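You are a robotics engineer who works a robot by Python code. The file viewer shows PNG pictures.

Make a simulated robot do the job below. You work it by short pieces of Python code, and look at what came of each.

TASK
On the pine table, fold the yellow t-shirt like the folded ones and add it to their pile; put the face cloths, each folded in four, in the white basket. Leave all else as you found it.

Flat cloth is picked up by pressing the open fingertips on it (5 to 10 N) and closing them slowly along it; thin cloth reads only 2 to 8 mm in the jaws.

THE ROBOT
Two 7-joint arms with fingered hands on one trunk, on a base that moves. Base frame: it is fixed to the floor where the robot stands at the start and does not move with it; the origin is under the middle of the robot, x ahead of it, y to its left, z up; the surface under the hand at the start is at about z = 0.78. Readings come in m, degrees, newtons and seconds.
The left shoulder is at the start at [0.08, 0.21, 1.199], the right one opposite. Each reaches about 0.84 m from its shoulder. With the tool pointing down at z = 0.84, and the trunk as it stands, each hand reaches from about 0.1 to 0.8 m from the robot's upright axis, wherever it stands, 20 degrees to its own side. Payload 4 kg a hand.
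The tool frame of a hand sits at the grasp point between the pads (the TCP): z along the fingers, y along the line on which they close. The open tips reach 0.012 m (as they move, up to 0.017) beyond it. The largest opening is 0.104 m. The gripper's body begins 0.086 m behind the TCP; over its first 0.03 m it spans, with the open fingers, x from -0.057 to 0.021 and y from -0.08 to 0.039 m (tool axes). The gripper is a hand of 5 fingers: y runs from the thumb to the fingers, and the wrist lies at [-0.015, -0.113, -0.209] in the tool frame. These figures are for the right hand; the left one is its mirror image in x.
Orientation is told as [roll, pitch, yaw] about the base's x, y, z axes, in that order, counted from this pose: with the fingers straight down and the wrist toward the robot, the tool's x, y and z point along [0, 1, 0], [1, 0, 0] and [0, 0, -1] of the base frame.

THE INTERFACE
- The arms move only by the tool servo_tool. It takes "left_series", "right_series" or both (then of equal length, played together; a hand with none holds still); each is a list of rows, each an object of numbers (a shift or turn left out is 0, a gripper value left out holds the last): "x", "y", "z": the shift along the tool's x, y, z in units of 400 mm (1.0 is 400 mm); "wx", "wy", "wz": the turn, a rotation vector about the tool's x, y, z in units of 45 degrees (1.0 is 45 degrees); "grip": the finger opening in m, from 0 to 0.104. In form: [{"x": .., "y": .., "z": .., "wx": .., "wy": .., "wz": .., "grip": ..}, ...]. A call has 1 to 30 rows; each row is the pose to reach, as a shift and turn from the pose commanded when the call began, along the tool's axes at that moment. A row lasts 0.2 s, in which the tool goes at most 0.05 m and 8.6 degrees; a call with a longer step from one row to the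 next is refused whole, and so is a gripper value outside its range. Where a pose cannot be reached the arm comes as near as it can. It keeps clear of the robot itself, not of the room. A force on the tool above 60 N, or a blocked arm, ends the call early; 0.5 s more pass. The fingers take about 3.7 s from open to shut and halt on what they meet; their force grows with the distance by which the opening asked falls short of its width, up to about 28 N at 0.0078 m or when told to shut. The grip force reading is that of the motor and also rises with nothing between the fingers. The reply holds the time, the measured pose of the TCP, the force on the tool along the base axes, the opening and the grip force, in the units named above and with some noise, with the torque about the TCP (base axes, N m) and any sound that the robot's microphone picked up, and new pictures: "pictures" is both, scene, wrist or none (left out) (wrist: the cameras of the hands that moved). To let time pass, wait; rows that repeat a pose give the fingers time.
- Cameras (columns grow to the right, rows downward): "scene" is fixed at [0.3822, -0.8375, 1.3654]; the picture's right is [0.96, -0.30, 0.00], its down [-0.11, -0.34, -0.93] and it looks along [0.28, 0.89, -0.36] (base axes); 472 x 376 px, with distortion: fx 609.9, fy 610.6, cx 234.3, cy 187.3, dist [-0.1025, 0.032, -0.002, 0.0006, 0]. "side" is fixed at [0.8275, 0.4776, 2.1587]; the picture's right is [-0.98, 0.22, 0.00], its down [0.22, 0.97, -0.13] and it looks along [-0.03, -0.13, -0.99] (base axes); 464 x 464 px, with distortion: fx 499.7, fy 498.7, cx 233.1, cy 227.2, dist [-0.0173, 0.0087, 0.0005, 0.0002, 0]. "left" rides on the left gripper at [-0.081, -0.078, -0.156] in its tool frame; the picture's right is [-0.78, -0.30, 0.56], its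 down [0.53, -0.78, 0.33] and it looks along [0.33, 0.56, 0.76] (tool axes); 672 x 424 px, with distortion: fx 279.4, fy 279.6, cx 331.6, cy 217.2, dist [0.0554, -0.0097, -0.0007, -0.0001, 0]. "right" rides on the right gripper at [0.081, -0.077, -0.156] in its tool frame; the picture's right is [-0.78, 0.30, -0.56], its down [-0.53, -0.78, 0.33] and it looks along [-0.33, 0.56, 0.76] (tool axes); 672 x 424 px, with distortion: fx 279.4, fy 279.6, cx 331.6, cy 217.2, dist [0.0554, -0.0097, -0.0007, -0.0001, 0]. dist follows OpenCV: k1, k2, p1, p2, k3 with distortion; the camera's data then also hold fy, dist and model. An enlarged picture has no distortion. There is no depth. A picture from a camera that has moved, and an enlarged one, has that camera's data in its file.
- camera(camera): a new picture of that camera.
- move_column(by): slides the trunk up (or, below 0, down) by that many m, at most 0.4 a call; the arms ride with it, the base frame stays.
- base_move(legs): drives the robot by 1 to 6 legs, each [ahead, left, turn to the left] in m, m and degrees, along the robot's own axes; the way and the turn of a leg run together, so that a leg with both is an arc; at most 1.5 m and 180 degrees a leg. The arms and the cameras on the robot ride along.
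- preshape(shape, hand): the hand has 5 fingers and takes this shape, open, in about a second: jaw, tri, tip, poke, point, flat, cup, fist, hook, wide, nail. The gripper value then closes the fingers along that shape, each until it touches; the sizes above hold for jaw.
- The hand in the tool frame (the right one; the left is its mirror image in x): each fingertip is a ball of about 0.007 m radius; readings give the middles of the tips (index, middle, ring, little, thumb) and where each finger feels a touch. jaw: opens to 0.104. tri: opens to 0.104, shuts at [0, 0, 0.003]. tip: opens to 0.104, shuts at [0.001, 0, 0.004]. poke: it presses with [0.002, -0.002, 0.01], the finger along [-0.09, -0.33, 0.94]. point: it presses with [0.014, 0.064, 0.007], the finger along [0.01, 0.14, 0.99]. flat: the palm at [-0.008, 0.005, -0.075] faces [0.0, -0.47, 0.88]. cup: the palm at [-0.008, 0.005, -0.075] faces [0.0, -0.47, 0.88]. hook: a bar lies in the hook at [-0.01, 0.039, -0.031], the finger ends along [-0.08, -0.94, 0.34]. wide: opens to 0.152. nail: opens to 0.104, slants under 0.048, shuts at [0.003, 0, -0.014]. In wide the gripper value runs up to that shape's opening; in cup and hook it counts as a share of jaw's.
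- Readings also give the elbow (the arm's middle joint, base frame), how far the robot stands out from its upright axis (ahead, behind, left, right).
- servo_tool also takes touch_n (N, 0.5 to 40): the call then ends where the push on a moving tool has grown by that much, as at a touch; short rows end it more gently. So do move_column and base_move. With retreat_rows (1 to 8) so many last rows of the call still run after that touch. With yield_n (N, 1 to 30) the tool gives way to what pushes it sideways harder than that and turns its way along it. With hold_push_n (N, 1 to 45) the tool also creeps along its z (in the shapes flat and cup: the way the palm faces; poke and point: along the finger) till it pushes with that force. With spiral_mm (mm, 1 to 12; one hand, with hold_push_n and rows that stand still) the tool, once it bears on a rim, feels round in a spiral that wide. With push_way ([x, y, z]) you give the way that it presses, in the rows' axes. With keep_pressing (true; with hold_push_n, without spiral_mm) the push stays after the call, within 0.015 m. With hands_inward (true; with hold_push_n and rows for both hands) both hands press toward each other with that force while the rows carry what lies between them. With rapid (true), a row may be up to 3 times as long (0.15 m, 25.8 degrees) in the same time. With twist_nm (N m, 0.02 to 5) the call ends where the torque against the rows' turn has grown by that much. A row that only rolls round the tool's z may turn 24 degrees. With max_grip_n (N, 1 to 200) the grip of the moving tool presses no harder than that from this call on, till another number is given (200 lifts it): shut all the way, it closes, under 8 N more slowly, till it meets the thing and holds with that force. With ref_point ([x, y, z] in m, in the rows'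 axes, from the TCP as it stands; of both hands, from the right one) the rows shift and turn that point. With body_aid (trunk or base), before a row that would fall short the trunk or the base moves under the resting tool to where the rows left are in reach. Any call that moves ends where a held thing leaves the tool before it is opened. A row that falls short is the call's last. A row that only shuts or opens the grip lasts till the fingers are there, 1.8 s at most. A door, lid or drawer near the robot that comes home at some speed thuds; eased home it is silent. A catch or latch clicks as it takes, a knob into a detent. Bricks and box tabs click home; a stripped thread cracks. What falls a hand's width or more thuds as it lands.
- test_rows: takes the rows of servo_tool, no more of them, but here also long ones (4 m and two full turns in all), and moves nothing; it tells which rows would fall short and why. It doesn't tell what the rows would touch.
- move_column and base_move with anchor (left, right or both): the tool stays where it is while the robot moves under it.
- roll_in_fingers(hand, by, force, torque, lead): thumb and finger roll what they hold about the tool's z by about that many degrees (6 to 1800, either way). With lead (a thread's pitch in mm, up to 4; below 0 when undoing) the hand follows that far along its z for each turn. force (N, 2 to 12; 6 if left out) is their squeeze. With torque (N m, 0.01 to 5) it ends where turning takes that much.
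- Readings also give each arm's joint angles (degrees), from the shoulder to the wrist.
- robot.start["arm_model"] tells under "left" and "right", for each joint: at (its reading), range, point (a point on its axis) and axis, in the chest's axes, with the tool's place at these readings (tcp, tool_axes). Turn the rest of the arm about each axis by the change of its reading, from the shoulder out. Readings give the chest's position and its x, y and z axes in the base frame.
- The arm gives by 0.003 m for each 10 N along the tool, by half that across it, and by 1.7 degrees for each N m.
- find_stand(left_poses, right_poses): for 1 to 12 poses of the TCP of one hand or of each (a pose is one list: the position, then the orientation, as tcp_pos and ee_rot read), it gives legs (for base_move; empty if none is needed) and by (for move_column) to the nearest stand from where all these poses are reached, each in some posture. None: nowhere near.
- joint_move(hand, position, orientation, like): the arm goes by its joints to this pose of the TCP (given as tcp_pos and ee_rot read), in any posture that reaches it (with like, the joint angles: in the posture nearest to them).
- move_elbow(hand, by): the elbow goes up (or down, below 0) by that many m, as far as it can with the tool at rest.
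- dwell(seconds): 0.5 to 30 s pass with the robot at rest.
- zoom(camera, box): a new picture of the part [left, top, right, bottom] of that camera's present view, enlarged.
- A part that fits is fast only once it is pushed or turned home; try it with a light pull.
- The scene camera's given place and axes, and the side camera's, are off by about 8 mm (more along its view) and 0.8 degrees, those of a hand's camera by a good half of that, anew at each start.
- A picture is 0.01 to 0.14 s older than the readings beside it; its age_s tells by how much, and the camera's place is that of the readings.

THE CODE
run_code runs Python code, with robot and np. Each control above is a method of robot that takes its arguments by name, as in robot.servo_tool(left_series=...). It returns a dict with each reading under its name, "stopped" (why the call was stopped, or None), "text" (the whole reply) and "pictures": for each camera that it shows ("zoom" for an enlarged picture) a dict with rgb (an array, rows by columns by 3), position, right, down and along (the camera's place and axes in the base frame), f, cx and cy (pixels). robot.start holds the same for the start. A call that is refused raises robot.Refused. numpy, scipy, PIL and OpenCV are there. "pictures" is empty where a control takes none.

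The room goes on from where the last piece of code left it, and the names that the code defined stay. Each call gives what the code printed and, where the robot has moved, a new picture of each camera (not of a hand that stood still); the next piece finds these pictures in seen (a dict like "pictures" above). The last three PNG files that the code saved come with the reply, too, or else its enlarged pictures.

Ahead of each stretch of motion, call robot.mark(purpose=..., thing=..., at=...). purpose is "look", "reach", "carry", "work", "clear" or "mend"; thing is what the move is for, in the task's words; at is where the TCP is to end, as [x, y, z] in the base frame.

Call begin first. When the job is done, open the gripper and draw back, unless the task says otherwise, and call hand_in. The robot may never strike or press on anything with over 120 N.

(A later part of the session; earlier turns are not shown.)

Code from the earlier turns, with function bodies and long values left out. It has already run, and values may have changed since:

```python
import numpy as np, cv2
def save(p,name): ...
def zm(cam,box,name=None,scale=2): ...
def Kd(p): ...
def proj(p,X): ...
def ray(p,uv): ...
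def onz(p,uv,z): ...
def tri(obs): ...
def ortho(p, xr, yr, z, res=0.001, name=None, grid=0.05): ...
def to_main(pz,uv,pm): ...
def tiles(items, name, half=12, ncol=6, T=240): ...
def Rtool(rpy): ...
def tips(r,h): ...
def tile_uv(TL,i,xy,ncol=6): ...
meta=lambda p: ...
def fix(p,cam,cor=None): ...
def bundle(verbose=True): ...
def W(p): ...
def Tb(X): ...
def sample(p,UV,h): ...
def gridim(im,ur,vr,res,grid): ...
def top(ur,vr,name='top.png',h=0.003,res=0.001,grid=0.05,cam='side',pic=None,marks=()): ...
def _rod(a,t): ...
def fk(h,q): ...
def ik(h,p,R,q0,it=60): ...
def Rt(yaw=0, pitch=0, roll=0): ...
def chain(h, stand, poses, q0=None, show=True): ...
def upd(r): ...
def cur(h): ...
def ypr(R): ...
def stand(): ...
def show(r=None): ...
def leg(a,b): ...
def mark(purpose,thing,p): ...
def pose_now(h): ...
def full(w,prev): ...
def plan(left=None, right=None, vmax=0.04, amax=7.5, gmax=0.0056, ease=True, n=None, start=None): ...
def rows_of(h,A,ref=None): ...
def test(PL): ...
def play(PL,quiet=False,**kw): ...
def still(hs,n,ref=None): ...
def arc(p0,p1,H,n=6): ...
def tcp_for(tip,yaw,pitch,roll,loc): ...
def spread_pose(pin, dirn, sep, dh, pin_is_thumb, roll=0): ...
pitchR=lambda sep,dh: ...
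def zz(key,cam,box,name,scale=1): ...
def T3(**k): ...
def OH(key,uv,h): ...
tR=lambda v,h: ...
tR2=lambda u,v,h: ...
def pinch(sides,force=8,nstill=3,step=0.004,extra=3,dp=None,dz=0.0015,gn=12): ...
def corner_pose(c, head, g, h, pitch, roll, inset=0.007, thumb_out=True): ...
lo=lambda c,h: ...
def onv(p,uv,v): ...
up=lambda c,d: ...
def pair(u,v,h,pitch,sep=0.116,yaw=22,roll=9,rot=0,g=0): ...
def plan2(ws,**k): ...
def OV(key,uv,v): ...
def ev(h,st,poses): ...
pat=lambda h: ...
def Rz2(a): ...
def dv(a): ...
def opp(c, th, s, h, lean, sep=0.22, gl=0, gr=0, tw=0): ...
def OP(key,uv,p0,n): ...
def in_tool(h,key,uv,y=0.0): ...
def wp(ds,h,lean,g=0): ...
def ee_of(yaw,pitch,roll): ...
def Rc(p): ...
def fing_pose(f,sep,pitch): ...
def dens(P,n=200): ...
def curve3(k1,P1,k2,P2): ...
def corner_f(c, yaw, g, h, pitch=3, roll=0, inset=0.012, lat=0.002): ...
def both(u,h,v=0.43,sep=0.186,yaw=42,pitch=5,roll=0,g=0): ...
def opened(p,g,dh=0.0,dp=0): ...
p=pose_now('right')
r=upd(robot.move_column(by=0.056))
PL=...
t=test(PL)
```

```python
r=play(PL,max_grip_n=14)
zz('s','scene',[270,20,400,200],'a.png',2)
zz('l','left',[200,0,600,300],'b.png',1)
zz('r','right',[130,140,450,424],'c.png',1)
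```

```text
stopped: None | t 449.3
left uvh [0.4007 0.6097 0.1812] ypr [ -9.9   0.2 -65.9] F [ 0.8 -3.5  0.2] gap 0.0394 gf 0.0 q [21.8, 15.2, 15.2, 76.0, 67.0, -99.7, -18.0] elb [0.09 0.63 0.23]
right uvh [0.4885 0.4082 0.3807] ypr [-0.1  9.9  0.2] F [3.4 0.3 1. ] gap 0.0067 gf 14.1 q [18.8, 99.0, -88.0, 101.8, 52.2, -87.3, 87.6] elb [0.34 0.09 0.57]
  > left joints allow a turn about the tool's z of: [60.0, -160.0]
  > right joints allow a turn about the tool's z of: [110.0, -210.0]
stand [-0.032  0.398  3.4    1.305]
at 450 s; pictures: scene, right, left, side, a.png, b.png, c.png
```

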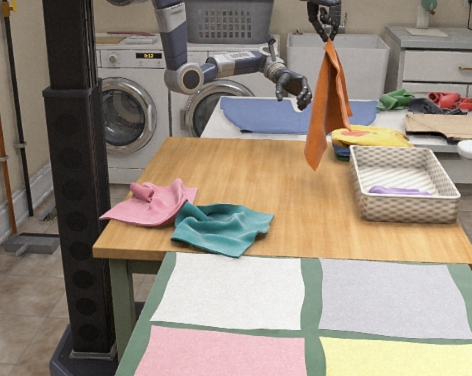

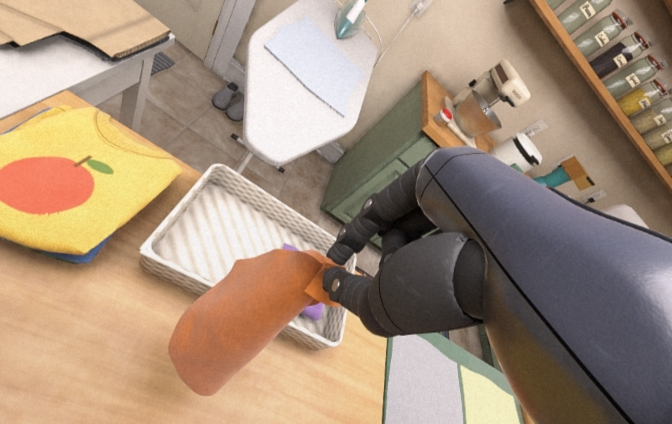

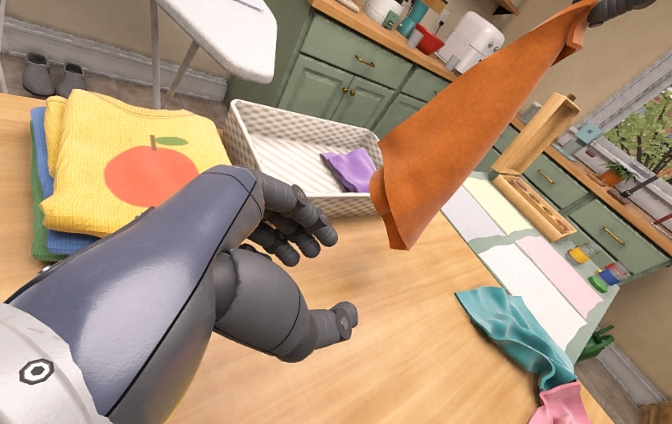

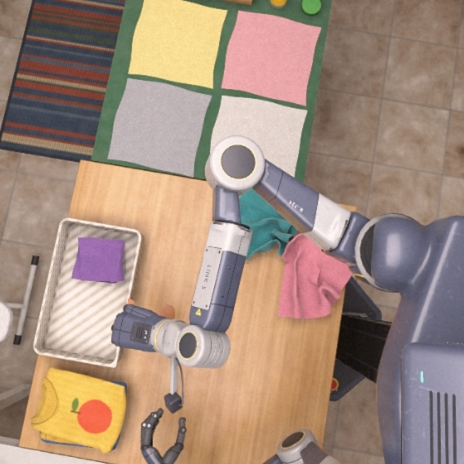

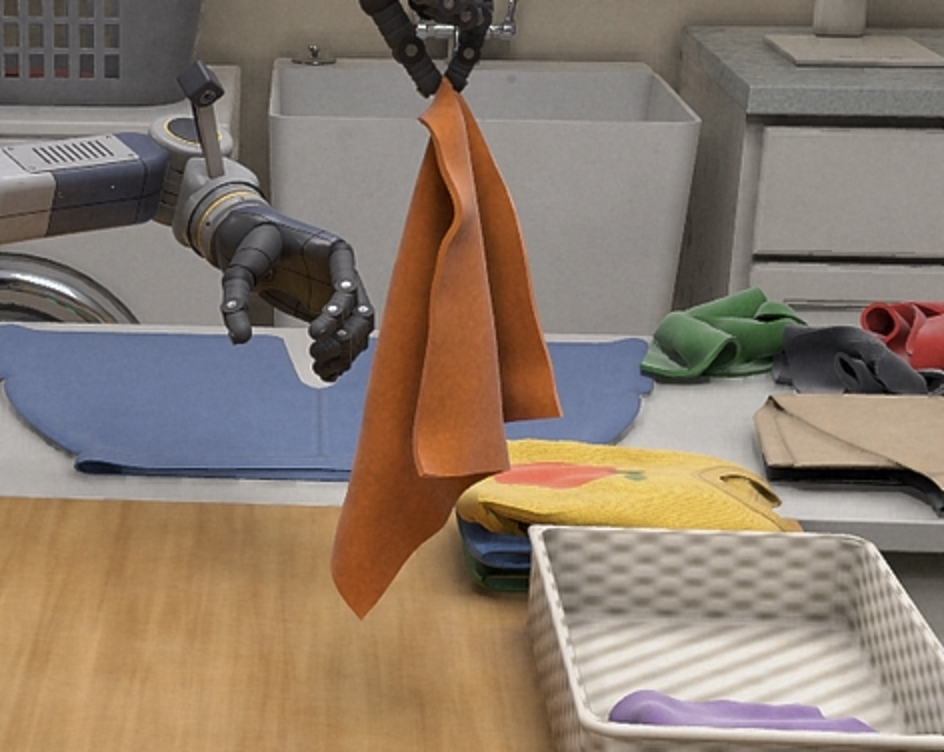

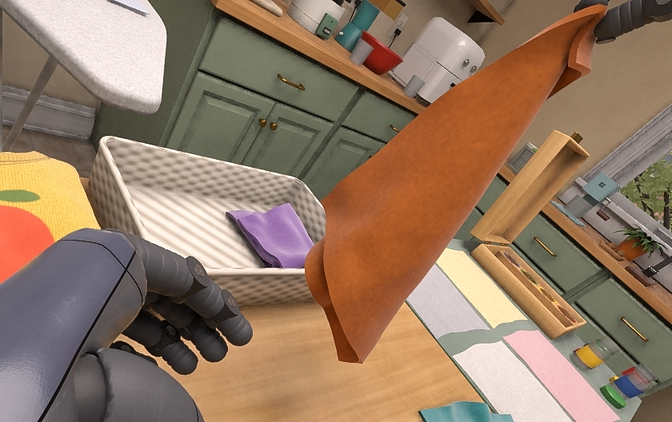

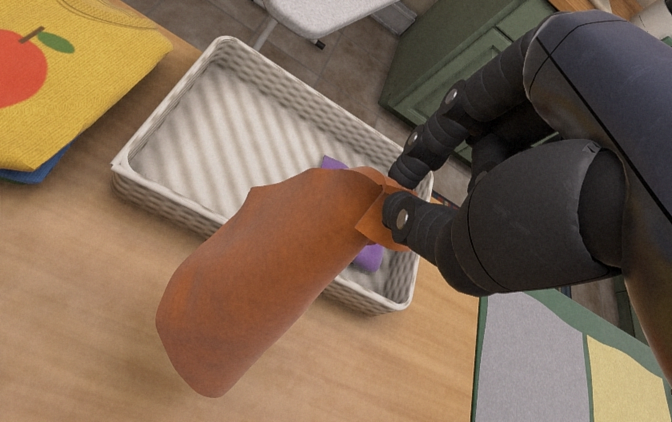

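```python
zz('s','scene',[290,70,380,180],'a.png',2)
zz('l','left',[320,80,500,270],'b.png',1)
zz('r','right',[150,220,350,410],'c.png',1)
```

```text
at 455 s; pictures: a.png, b.png, c.png
```

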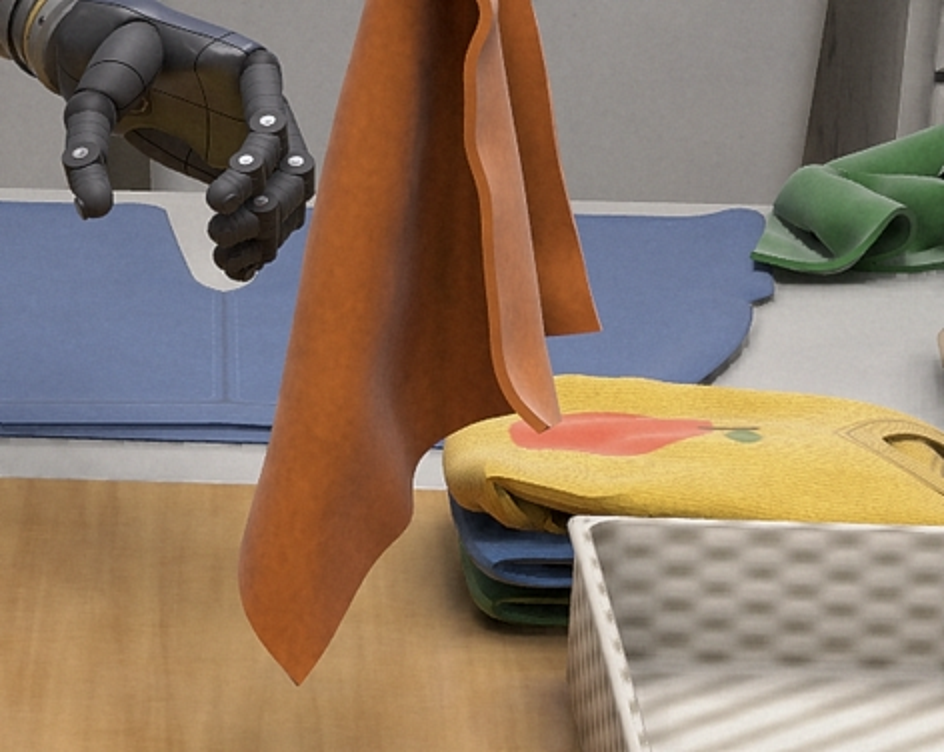

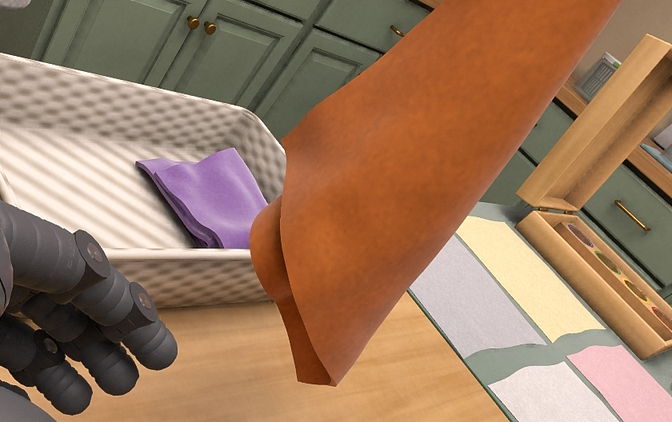

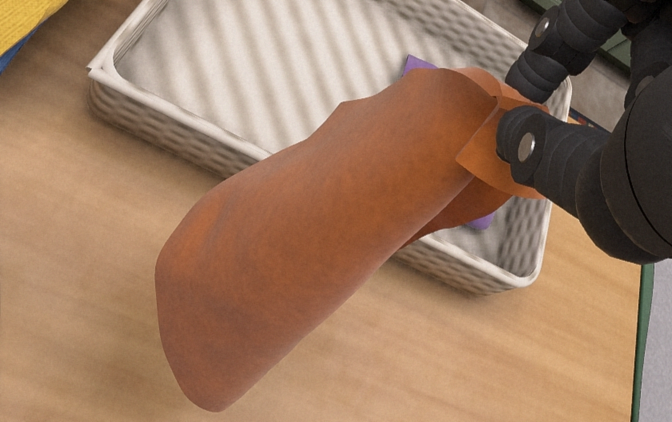

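```python
zz('t','side',[100,275,200,375],'d.png',2)
```

```text
at 456 s; pictures: d.png
```

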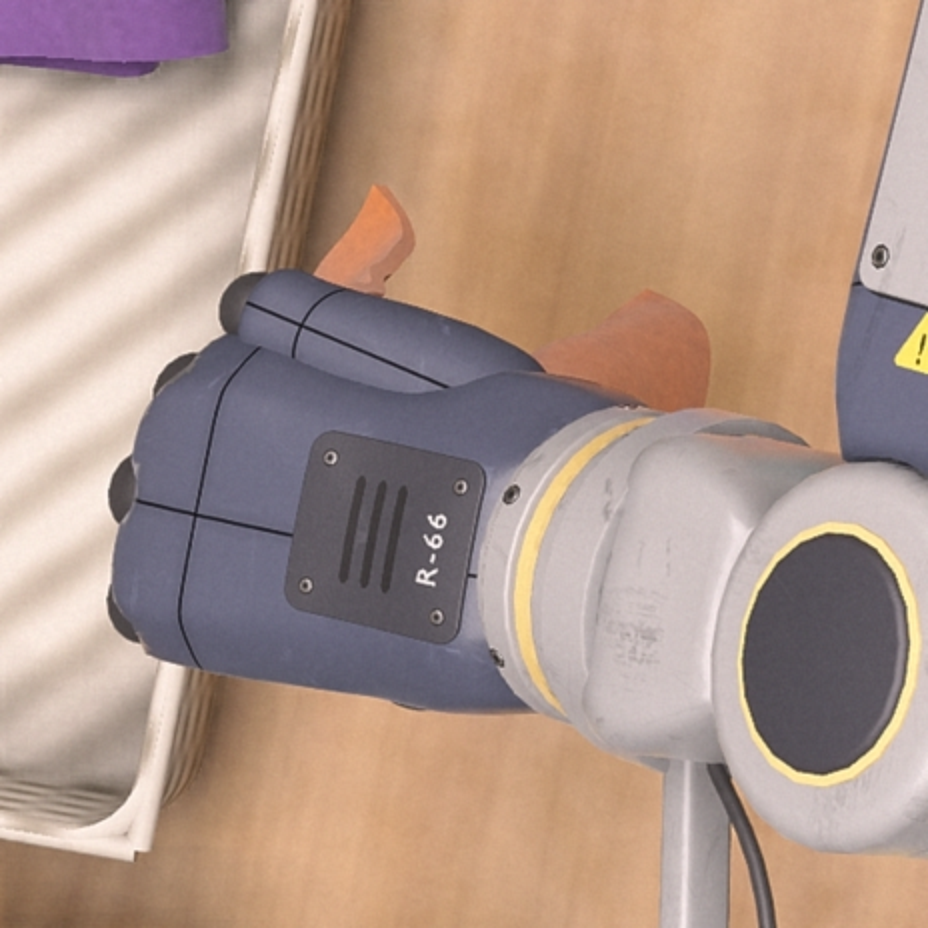

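```python
A=T3(s=(603,330),r=(342,101),l=(284,140))
B=T3(s=(545,430),t=(378,185))
D=T3(s=(298,685),t=(648,291),l=(297,381))
print('A edge up'); 
for uv in [(330,116),(305,140)]: pass
T3(s=(547,336),l=(287,178))
zz('s2','scene',[290,70,380,180],'a.png',2)
zz('r2','right',[150,220,350,410],'c.png',1)
```

```text
[0.5685 0.4132 0.1823] [np.float64(0.0028), np.float64(0.0051), np.float64(0.0032)]
[0.5334 0.3412 0.1634] [np.float64(0.0068), np.float64(0.0068)]
[0.4618 0.3641 0.0552] [np.float64(0.0037), np.float64(0.0027), np.float64(0.0026)]
A edge up
[0.5437 0.4243 0.1738] [np.float64(0.004), np.float64(0.004)]
at 457 s; pictures: a.png, c.png
```

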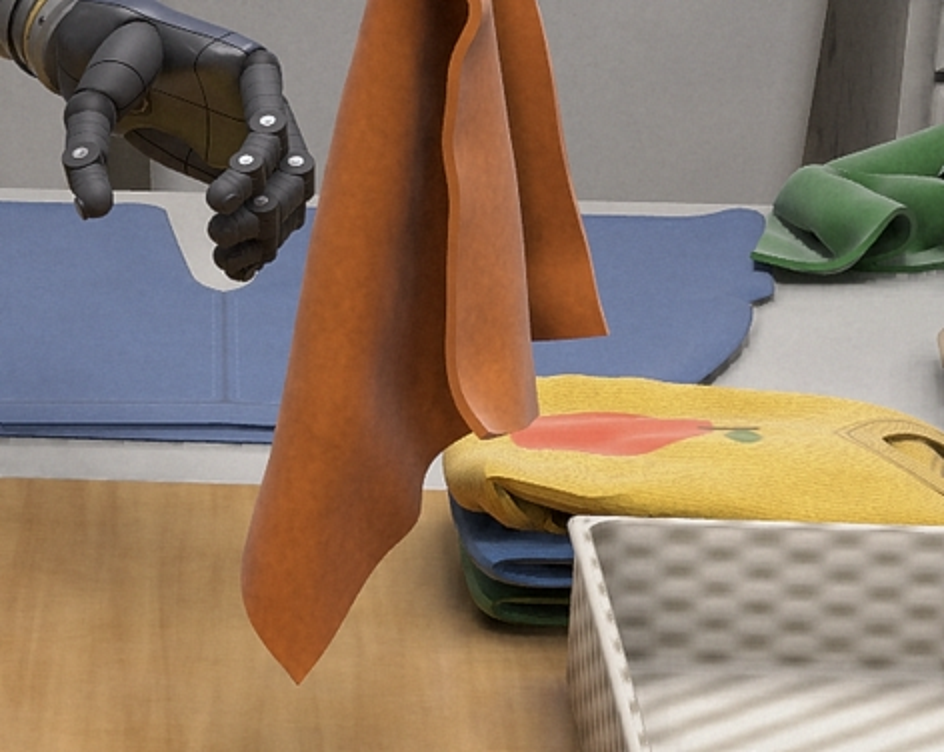

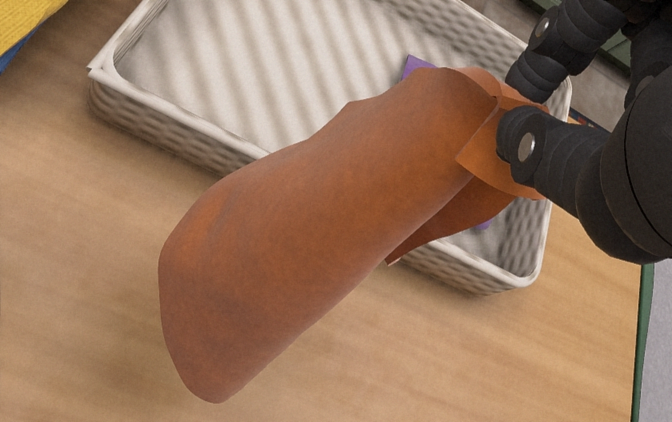

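```python
PL=plan(right=[(0.45,0.40,0.38,100,6,0,0)],amax=6.5)
t=test(PL)
if 'every row' in t['text']:
    r=play(PL,max_grip_n=14)
```

```text
rows 18 | every row is in reach
right fingertips at the last pose, as now bent (base frame): [[0.994, 0.531, 1.157], [1.001, 0.514, 1.218], [1.017, 0.507, 1.224], [1.028, 0.502, 1.229], [0.993, 0.517, 1.156]]
stopped: None | t 461.4
left uvh [0.4005 0.6097 0.1813] ypr [-10.    0.2 -65.8] F [ 1.  -3.6 -0.1] gap 0.0394 gf 0.1 q [22.0, 15.1, 14.9, 76.1, 67.1, -99.7, -18.0] elb [0.09 0.63 0.23]
right uvh [0.4505 0.3997 0.3789] ypr [100.1   6.1  -0.4] F [3.4 1.4 1.4] gap 0.0067 gf 14.1 q [30.8, 84.9, -73.0, 79.3, 113.9, -76.7, -49.6] elb [0.31 0.04 0.49]
  > right joints allow a turn about the tool's z of: [220.0, -100.0]
stand [-0.032  0.398  3.4    1.305]
at 461 s; pictures: scene, right, side
```

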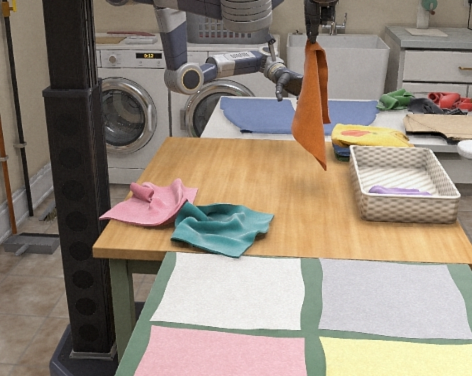

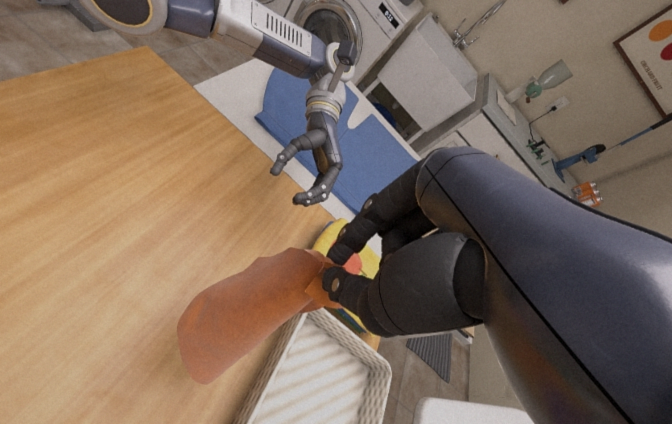

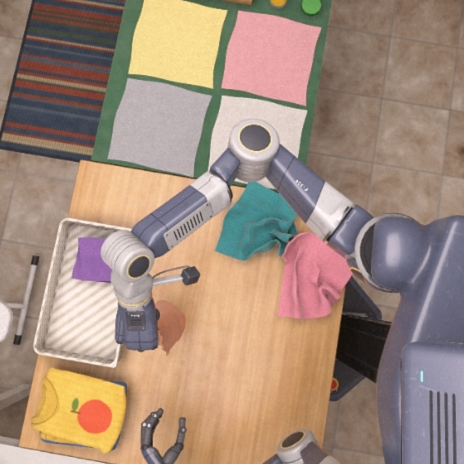

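```python
zz('t','side',[120,290,200,370],'a.png',2)
zz('l','left',[300,70,520,290],'b.png',1)
zz('r','right',[170,220,350,400],'c.png',1)
```

```text
at 462 s; pictures: a.png, b.png, c.png
```

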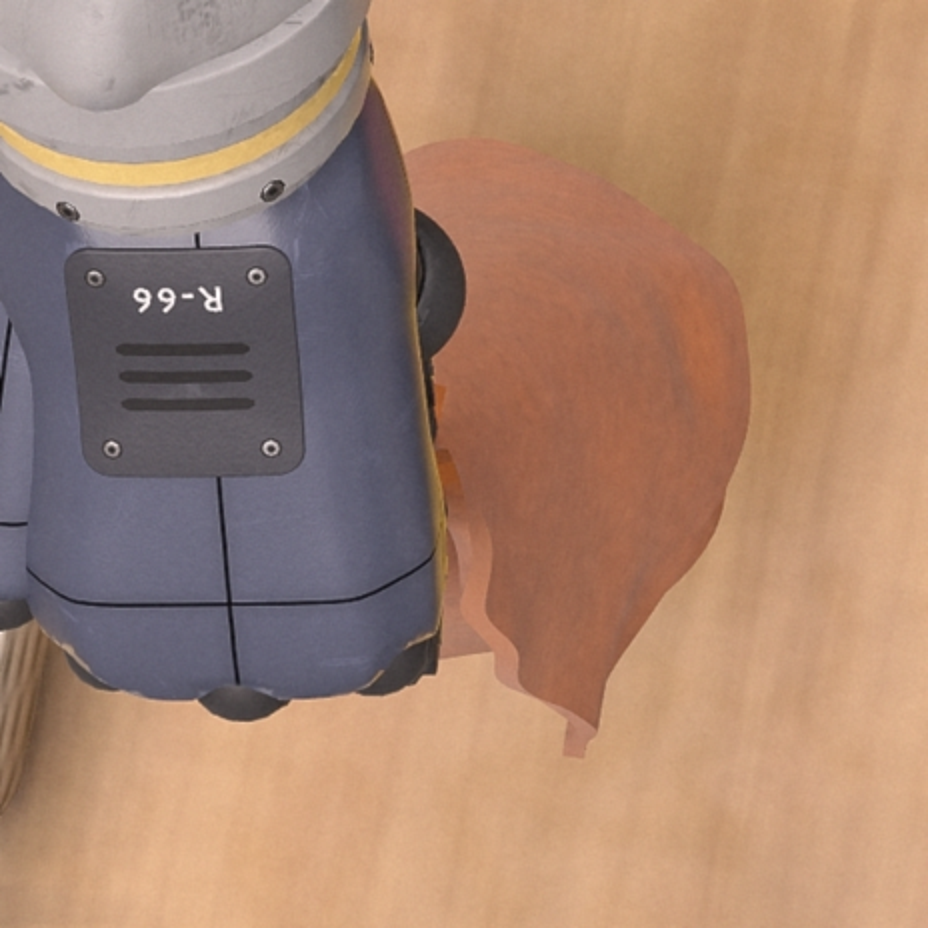

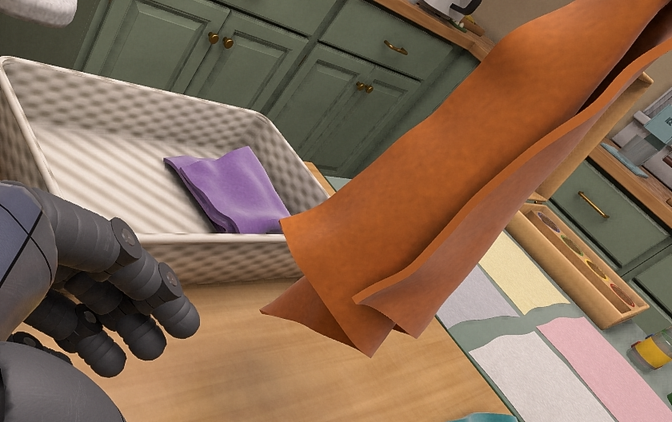

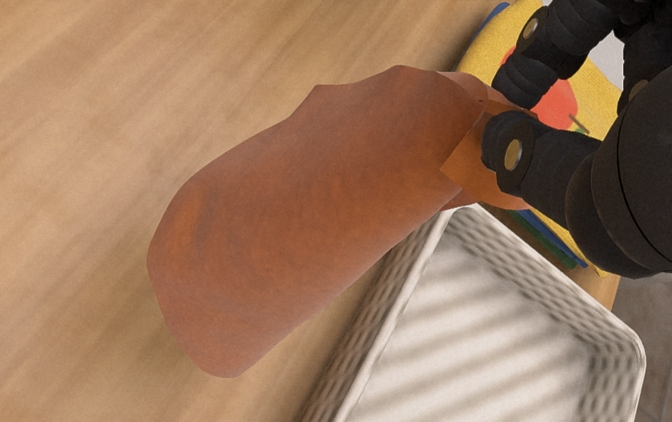

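```python
A=T3(t=(575,756),l=(355,299),r=(317,85))
T3(t=(603,680),r=(290,116))
T3(t=(665,595),r=(225,148))
T3(t=(720,520),l=(415,336))
import time; time.sleep(3)
zz('t','side',[120,290,200,370],'a.png',2)
zz('l','left',[300,70,520,290],'b.png',1)
zz('r','right',[170,220,350,400],'c.png',1)
```

```text
[0.4282 0.4727 0.1795] [np.float64(0.004), np.float64(0.0015), np.float64(0.0039)]
[0.4256 0.4526 0.1814] [np.float64(0.0005), np.float64(0.0005)]
[0.4174 0.4391 0.1306] [np.float64(0.0037), np.float64(0.0037)]
[0.4079 0.4182 0.1657] [np.float64(0.0016), np.float64(0.0016)]
at 462 s; pictures: a.png, b.png, c.png
```

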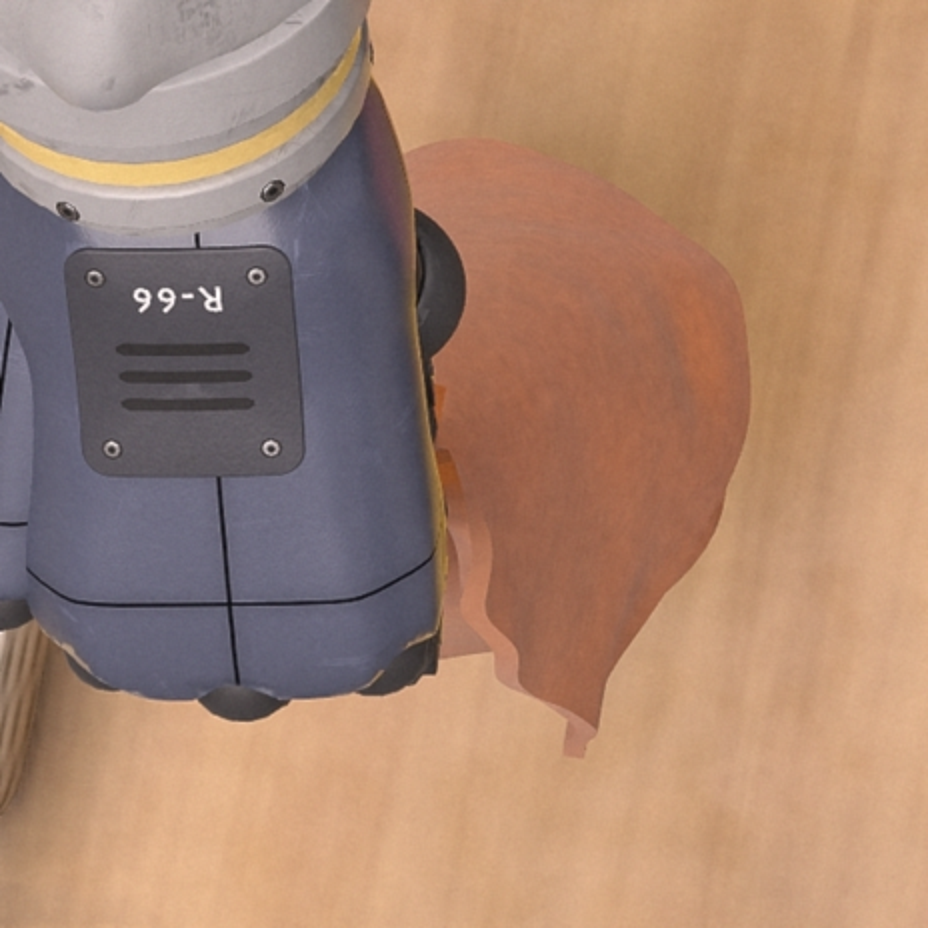

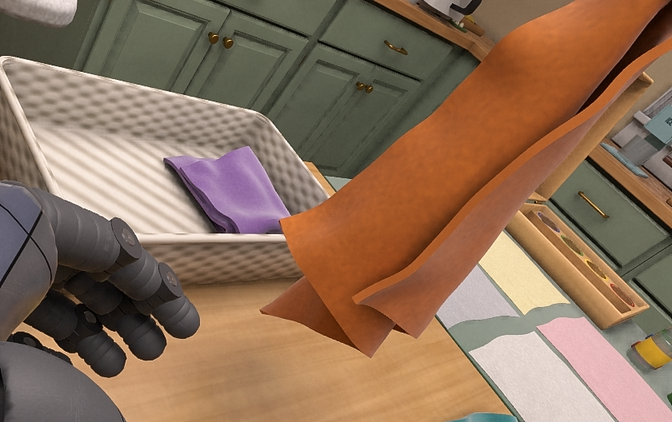

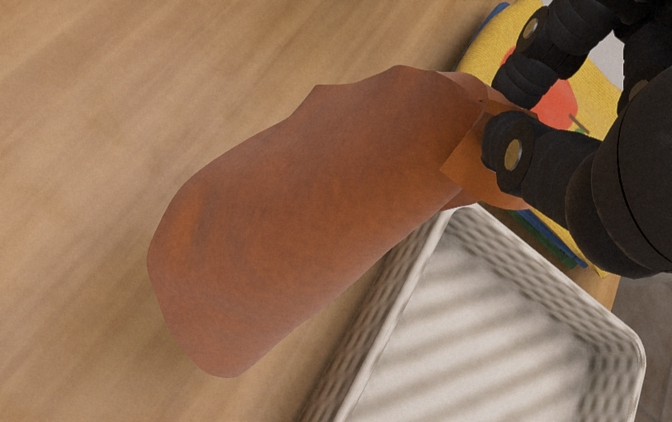

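```python
zz('s','scene',[270,70,360,180],'a.png',2)
for h in (0.12,0.15,0.18): print(h,OH('t',(495,652),h).round(3),OH('t',(440,660),h).round(3),OH('l',(370,357),h).round(3),OH('l',(280,221),h).round(3),OH('l',(325,300),h).round(3))
```

```text
0.12 [0.456 0.459 0.12 ] [0.467 0.462 0.12 ] [0.417 0.397 0.12 ] [0.544 0.39  0.12 ] [0.467 0.403 0.12 ]
0.15 [0.453 0.455 0.15 ] [0.464 0.458 0.15 ] [0.406 0.447 0.15 ] [0.514 0.441 0.15 ] [0.448 0.452 0.15 ]
0.18 [0.449 0.451 0.18 ] [0.46  0.454 0.18 ] [0.395 0.497 0.18 ] [0.484 0.492 0.18 ] [0.43  0.501 0.18 ]
at 462 s; pictures: a.png
```

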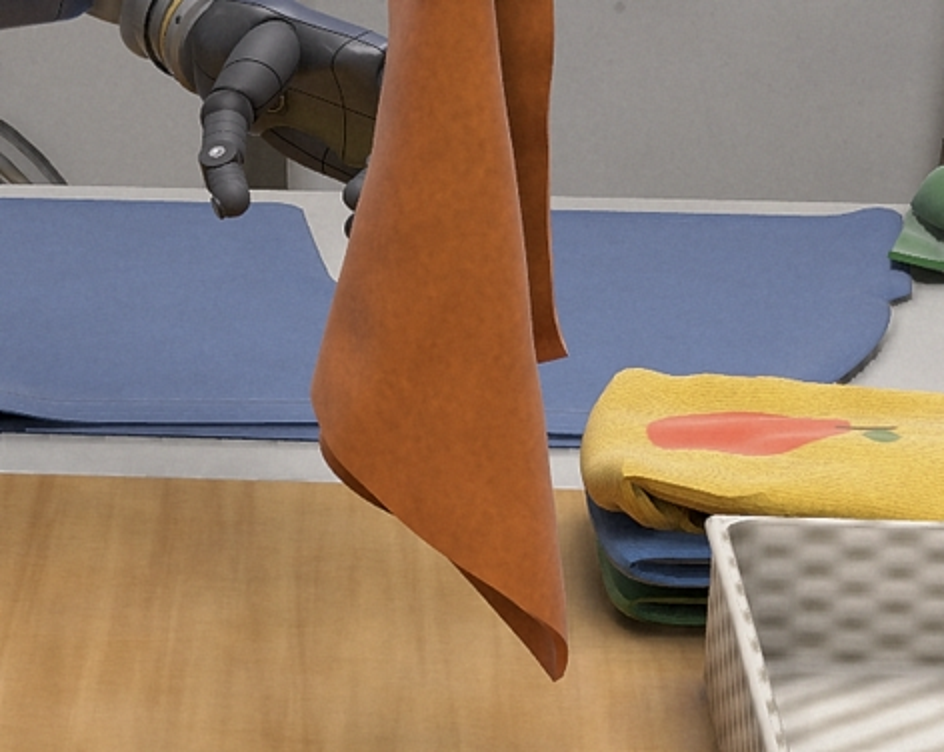

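```python
mark('mend','orange face cloth',(0.427,0.456,0.192))
PL=plan(left=[(0.437,0.54,0.205,-10,0,-66,0.034),(0.432,0.488,0.199,-10,0,-66,0.03)],vmax=0.03)
t=test(PL)
if 'every row' in t['text']:
    r=play(PL)
    zz('t','side',[120,300,200,380],'a.png',2)
    zz('l','left',[270,170,450,340],'b.png',1)
    zz('r','right',[190,190,330,330],'c.png',1)
```

```text
rows 7 | every row is in reach
left fingertips at the last pose, as now bent (base frame): [[1.031, 0.592, 0.983], [1.035, 0.598, 0.967], [1.041, 0.606, 0.953], [1.051, 0.62, 0.945], [0.987, 0.624, 0.977]]
stopped: None | t 463.9
left uvh [0.4315 0.4871 0.1986] ypr [-10.1  -0.4 -65.9] F [ 0.7 -0.4  0.9] gap 0.0309 gf 0.1 q [6.2, 10.3, 7.7, 84.7, 68.2, -80.2, -6.1] elb [0.07 0.61 0.23]
right uvh [0.4505 0.3995 0.3789] ypr [100.1   6.1  -0.4] F [3.4 1.4 1.4] gap 0.0067 gf 13.8 q [30.7, 84.9, -73.0, 79.3, 113.9, -76.7, -49.6] elb [0.31 0.04 0.49]
  > left joints allow a turn about the tool's z of: [90.0, -170.0]
stand [-0.032  0.398  3.4    1.305]
at 465 s; pictures: scene, left, side, a.png, b.png, c.png
```

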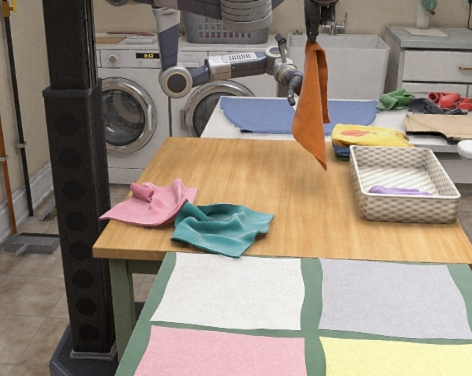

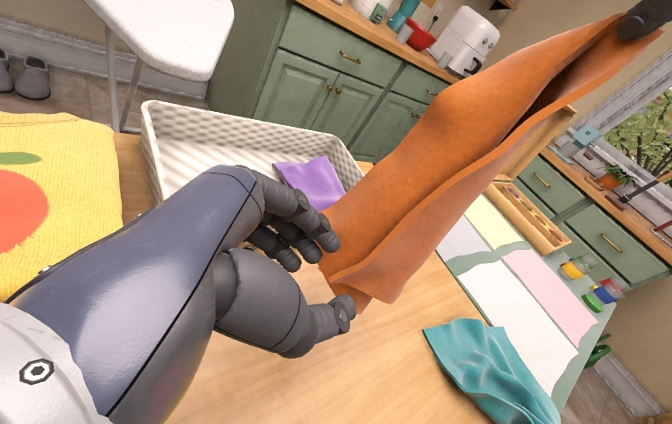

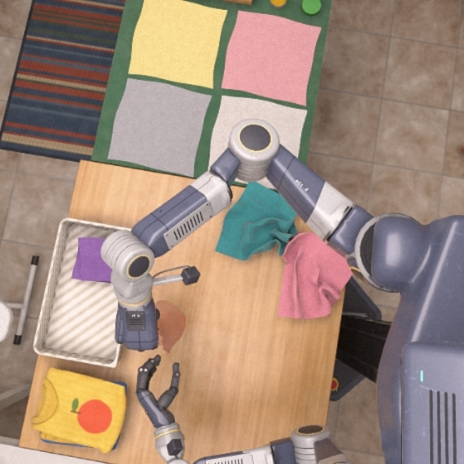

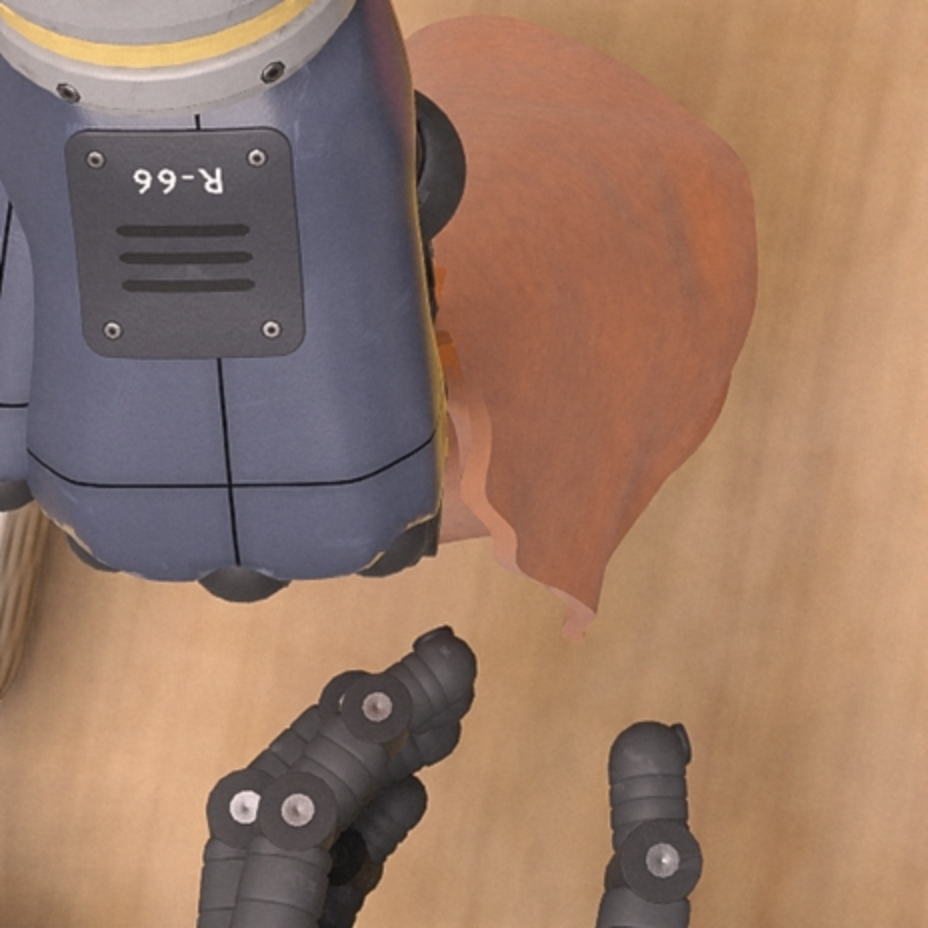

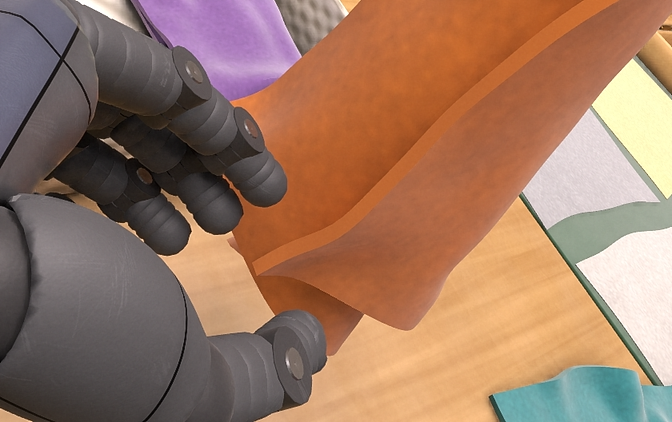

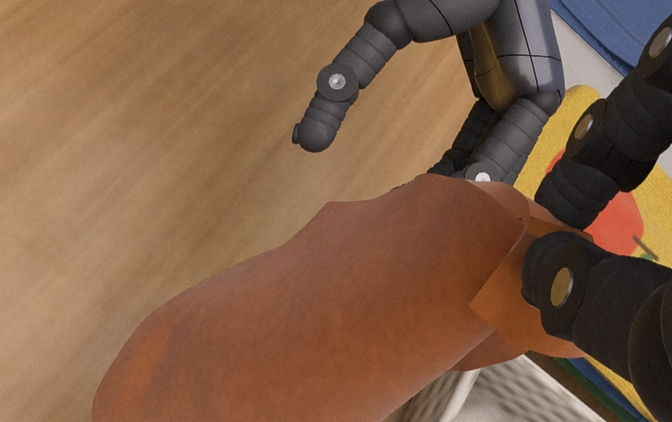

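```python
A=T3(t=(573,635),l=(255,272),r=(330,202))
print(in_tool('left','l',(255,272),0.0))
P=np.array([[0.429,0.472,0.194,-10,0,-66,0.028],[0.4265,0.459,0.191,-10,0,-66,0.025],[0.4255,0.4545,0.190,-10,0,-66,0.02],[0.4255,0.4545,0.190,-10,0,-66,0.014],[0.4255,0.4545,0.190,-10,0,-66,0.008],[0.4255,0.4545,0.190,-10,0,-66,0.0],[0.4255,0.4545,0.190,-10,0,-66,0.0],[0.4255,0.4545,0.190,-10,0,-66,0.0]])
r=play({'left':P},max_grip_n=12)
zz('t','side',[120,300,200,380],'a.png',2)
zz('l','left',[270,170,450,340],'b.png',1)
zz('r','right',[190,190,330,330],'c.png',1)
```

```text
[0.4324 0.4743 0.1808] [np.float64(0.007), np.float64(0.0036), np.float64(0.0046)]
[ 0.007  -0.      0.0055]
stopped: None | t 468.6
left uvh [0.4263 0.4548 0.1903] ypr [ -9.6   0.2 -66.3] F [1.  0.6 1.8] gap 0.0077 gf 12.1 q [2.5, 7.2, 5.6, 86.1, 68.9, -73.5, -5.9] elb [0.05 0.61 0.22]
right uvh [0.4505 0.3994 0.3788] ypr [100.1   6.2  -0.4] F [3.4 1.4 1.3] gap 0.0067 gf 14.1 q [30.7, 84.9, -73.0, 79.3, 113.9, -76.7, -49.6] elb [0.31 0.04 0.49]
  > left_mean force: [1.18, 0.2, 1.76]
  > right_mean force: [3.7, -0.02, 1.39]
  > left joints allow a turn about the tool's z of: [100.0, -170.0]
stand [-0.032  0.398  3.4    1.305]
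at 470 s; pictures: scene, left, side, a.png, b.png, c.png
```

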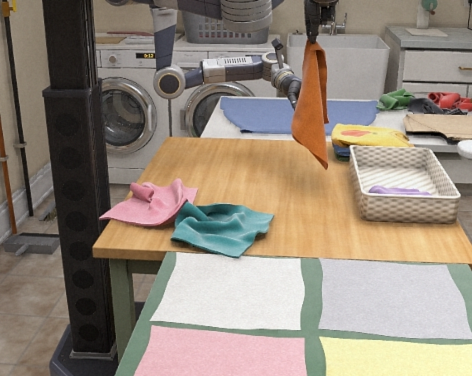

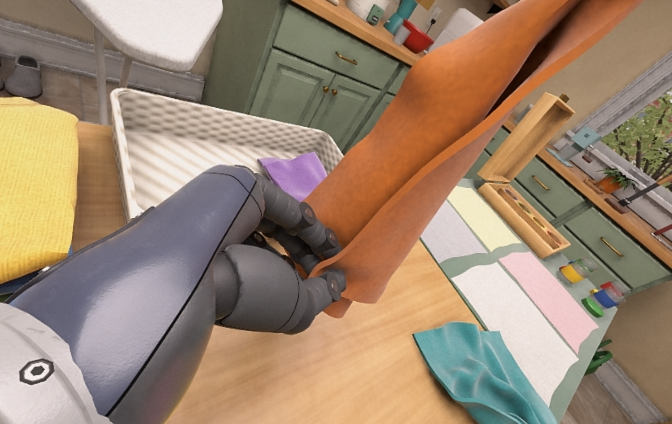

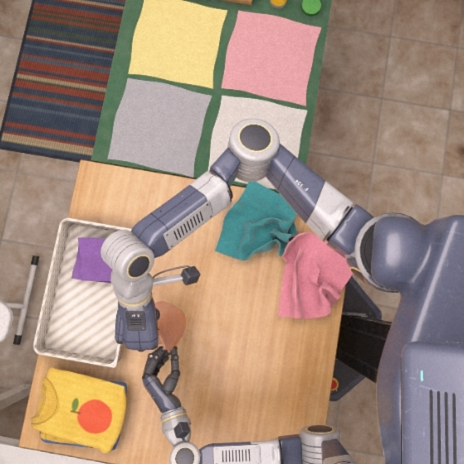

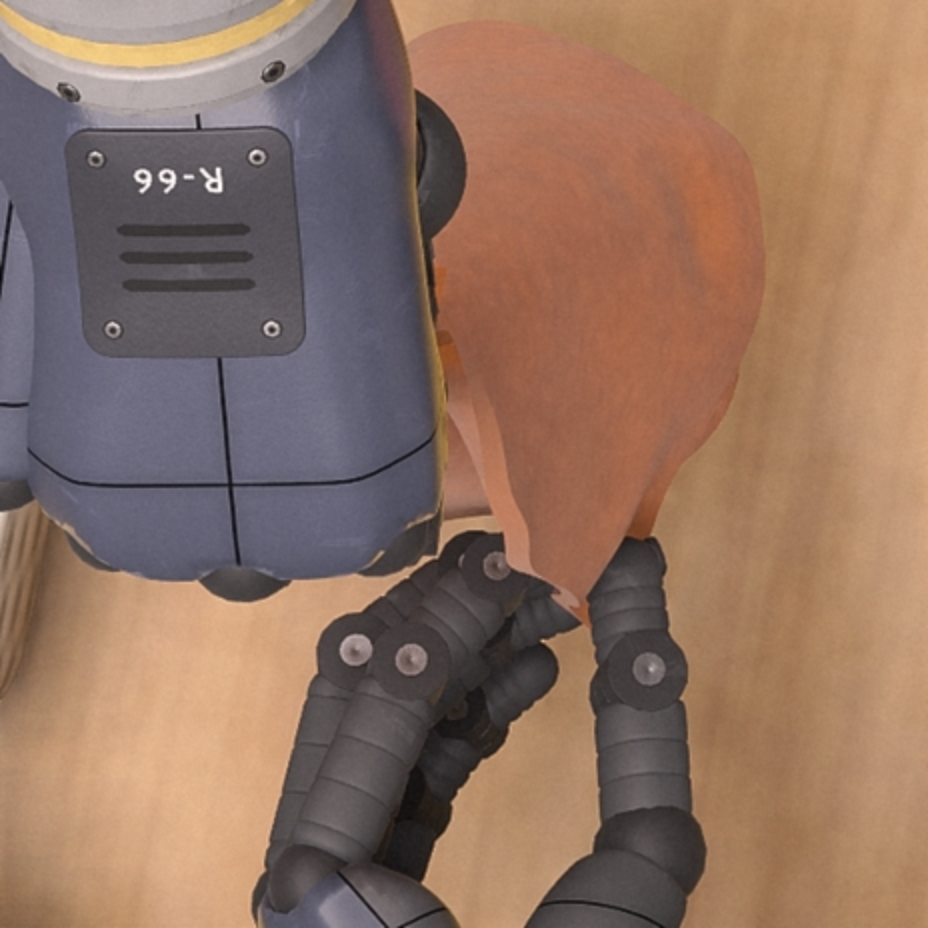

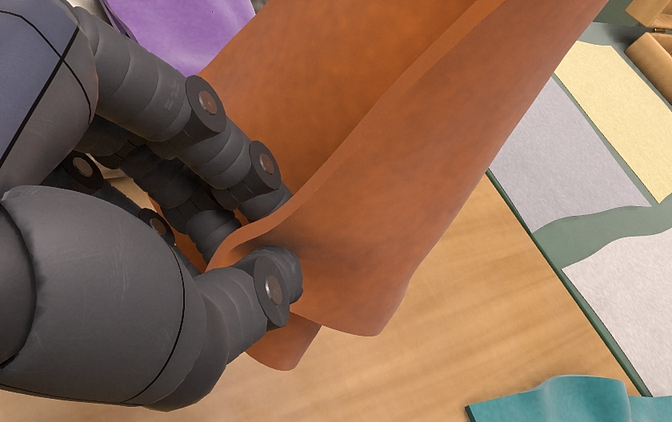

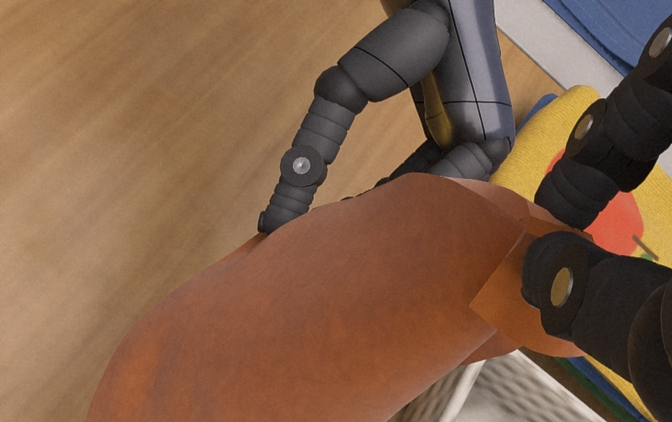

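```python
mark('work','orange face cloth',(0.37,0.53,0.29))
ws=[]
for f in (0.33,0.66,1.0):
    a=np.radians(73*(1-f)); mid=np.array([0.438,0.427,0.285])*(1-f)+np.array([0.385,0.4325,0.295])*f+np.array([0,0,0.02*np.sin(np.pi*f)])
    d=np.array([-0.06*(1-f),np.cos(a),-np.sin(a)])*0.096
    ws.append(((*(mid+d),-10-8*f,5*f,-66+62*f,0),(*(mid-d),100-35*f,6,0,0)))
PL=plan2(ws,vmax=0.025,amax=6)
t=test(PL)
if 'every row' in t['text']:
    r=play(PL,max_grip_n=13)
    zz('l','left',[150,20,600,424],'a.png',1)
    zz('r','right',[70,20,520,424],'b.png',1)
    zz('s','scene',[220,40,370,200],'c.png',2)
```

```text
rows 13 | every row is in reach
left fingertips at the last pose, as now bent (base frame): [[0.986, 0.655, 1.073], [0.997, 0.67, 1.073], [1.005, 0.685, 1.074], [1.016, 0.697, 1.085], [0.979, 0.669, 1.074]]
right fingertips at the last pose, as now bent (base frame): [[0.914, 0.497, 1.073], [0.91, 0.479, 1.134], [0.919, 0.464, 1.141], [0.926, 0.454, 1.146], [0.905, 0.485, 1.073]]
stopped: None | t 473.6
left uvh [0.3854 0.5285 0.2947] ypr [-18.1   4.9  -3.9] F [ 2.2 -0.6  0. ] gap 0.0014 gf 12.8 q [1.3, 19.3, -8.5, 126.2, 15.4, -103.8, -3.1] elb [0.11 0.62 0.23]
right uvh [0.3841 0.3362 0.2958] ypr [65.   5.9  0. ] F [1.7 1.8 1.2] gap 0.0064 gf 12.5 q [58.2, 77.6, -89.8, 116.3, 82.5, -52.9, -5.4] elb [ 0.21 -0.06  0.46]
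  > left joints allow a turn about the tool's z of: [220.0, -220.0]
  > right joints allow a turn about the tool's z of: [150.0, -180.0]
stand [-0.032  0.398  3.4    1.305]
at 474 s; pictures: scene, right, left, side, a.png, b.png, c.png
```

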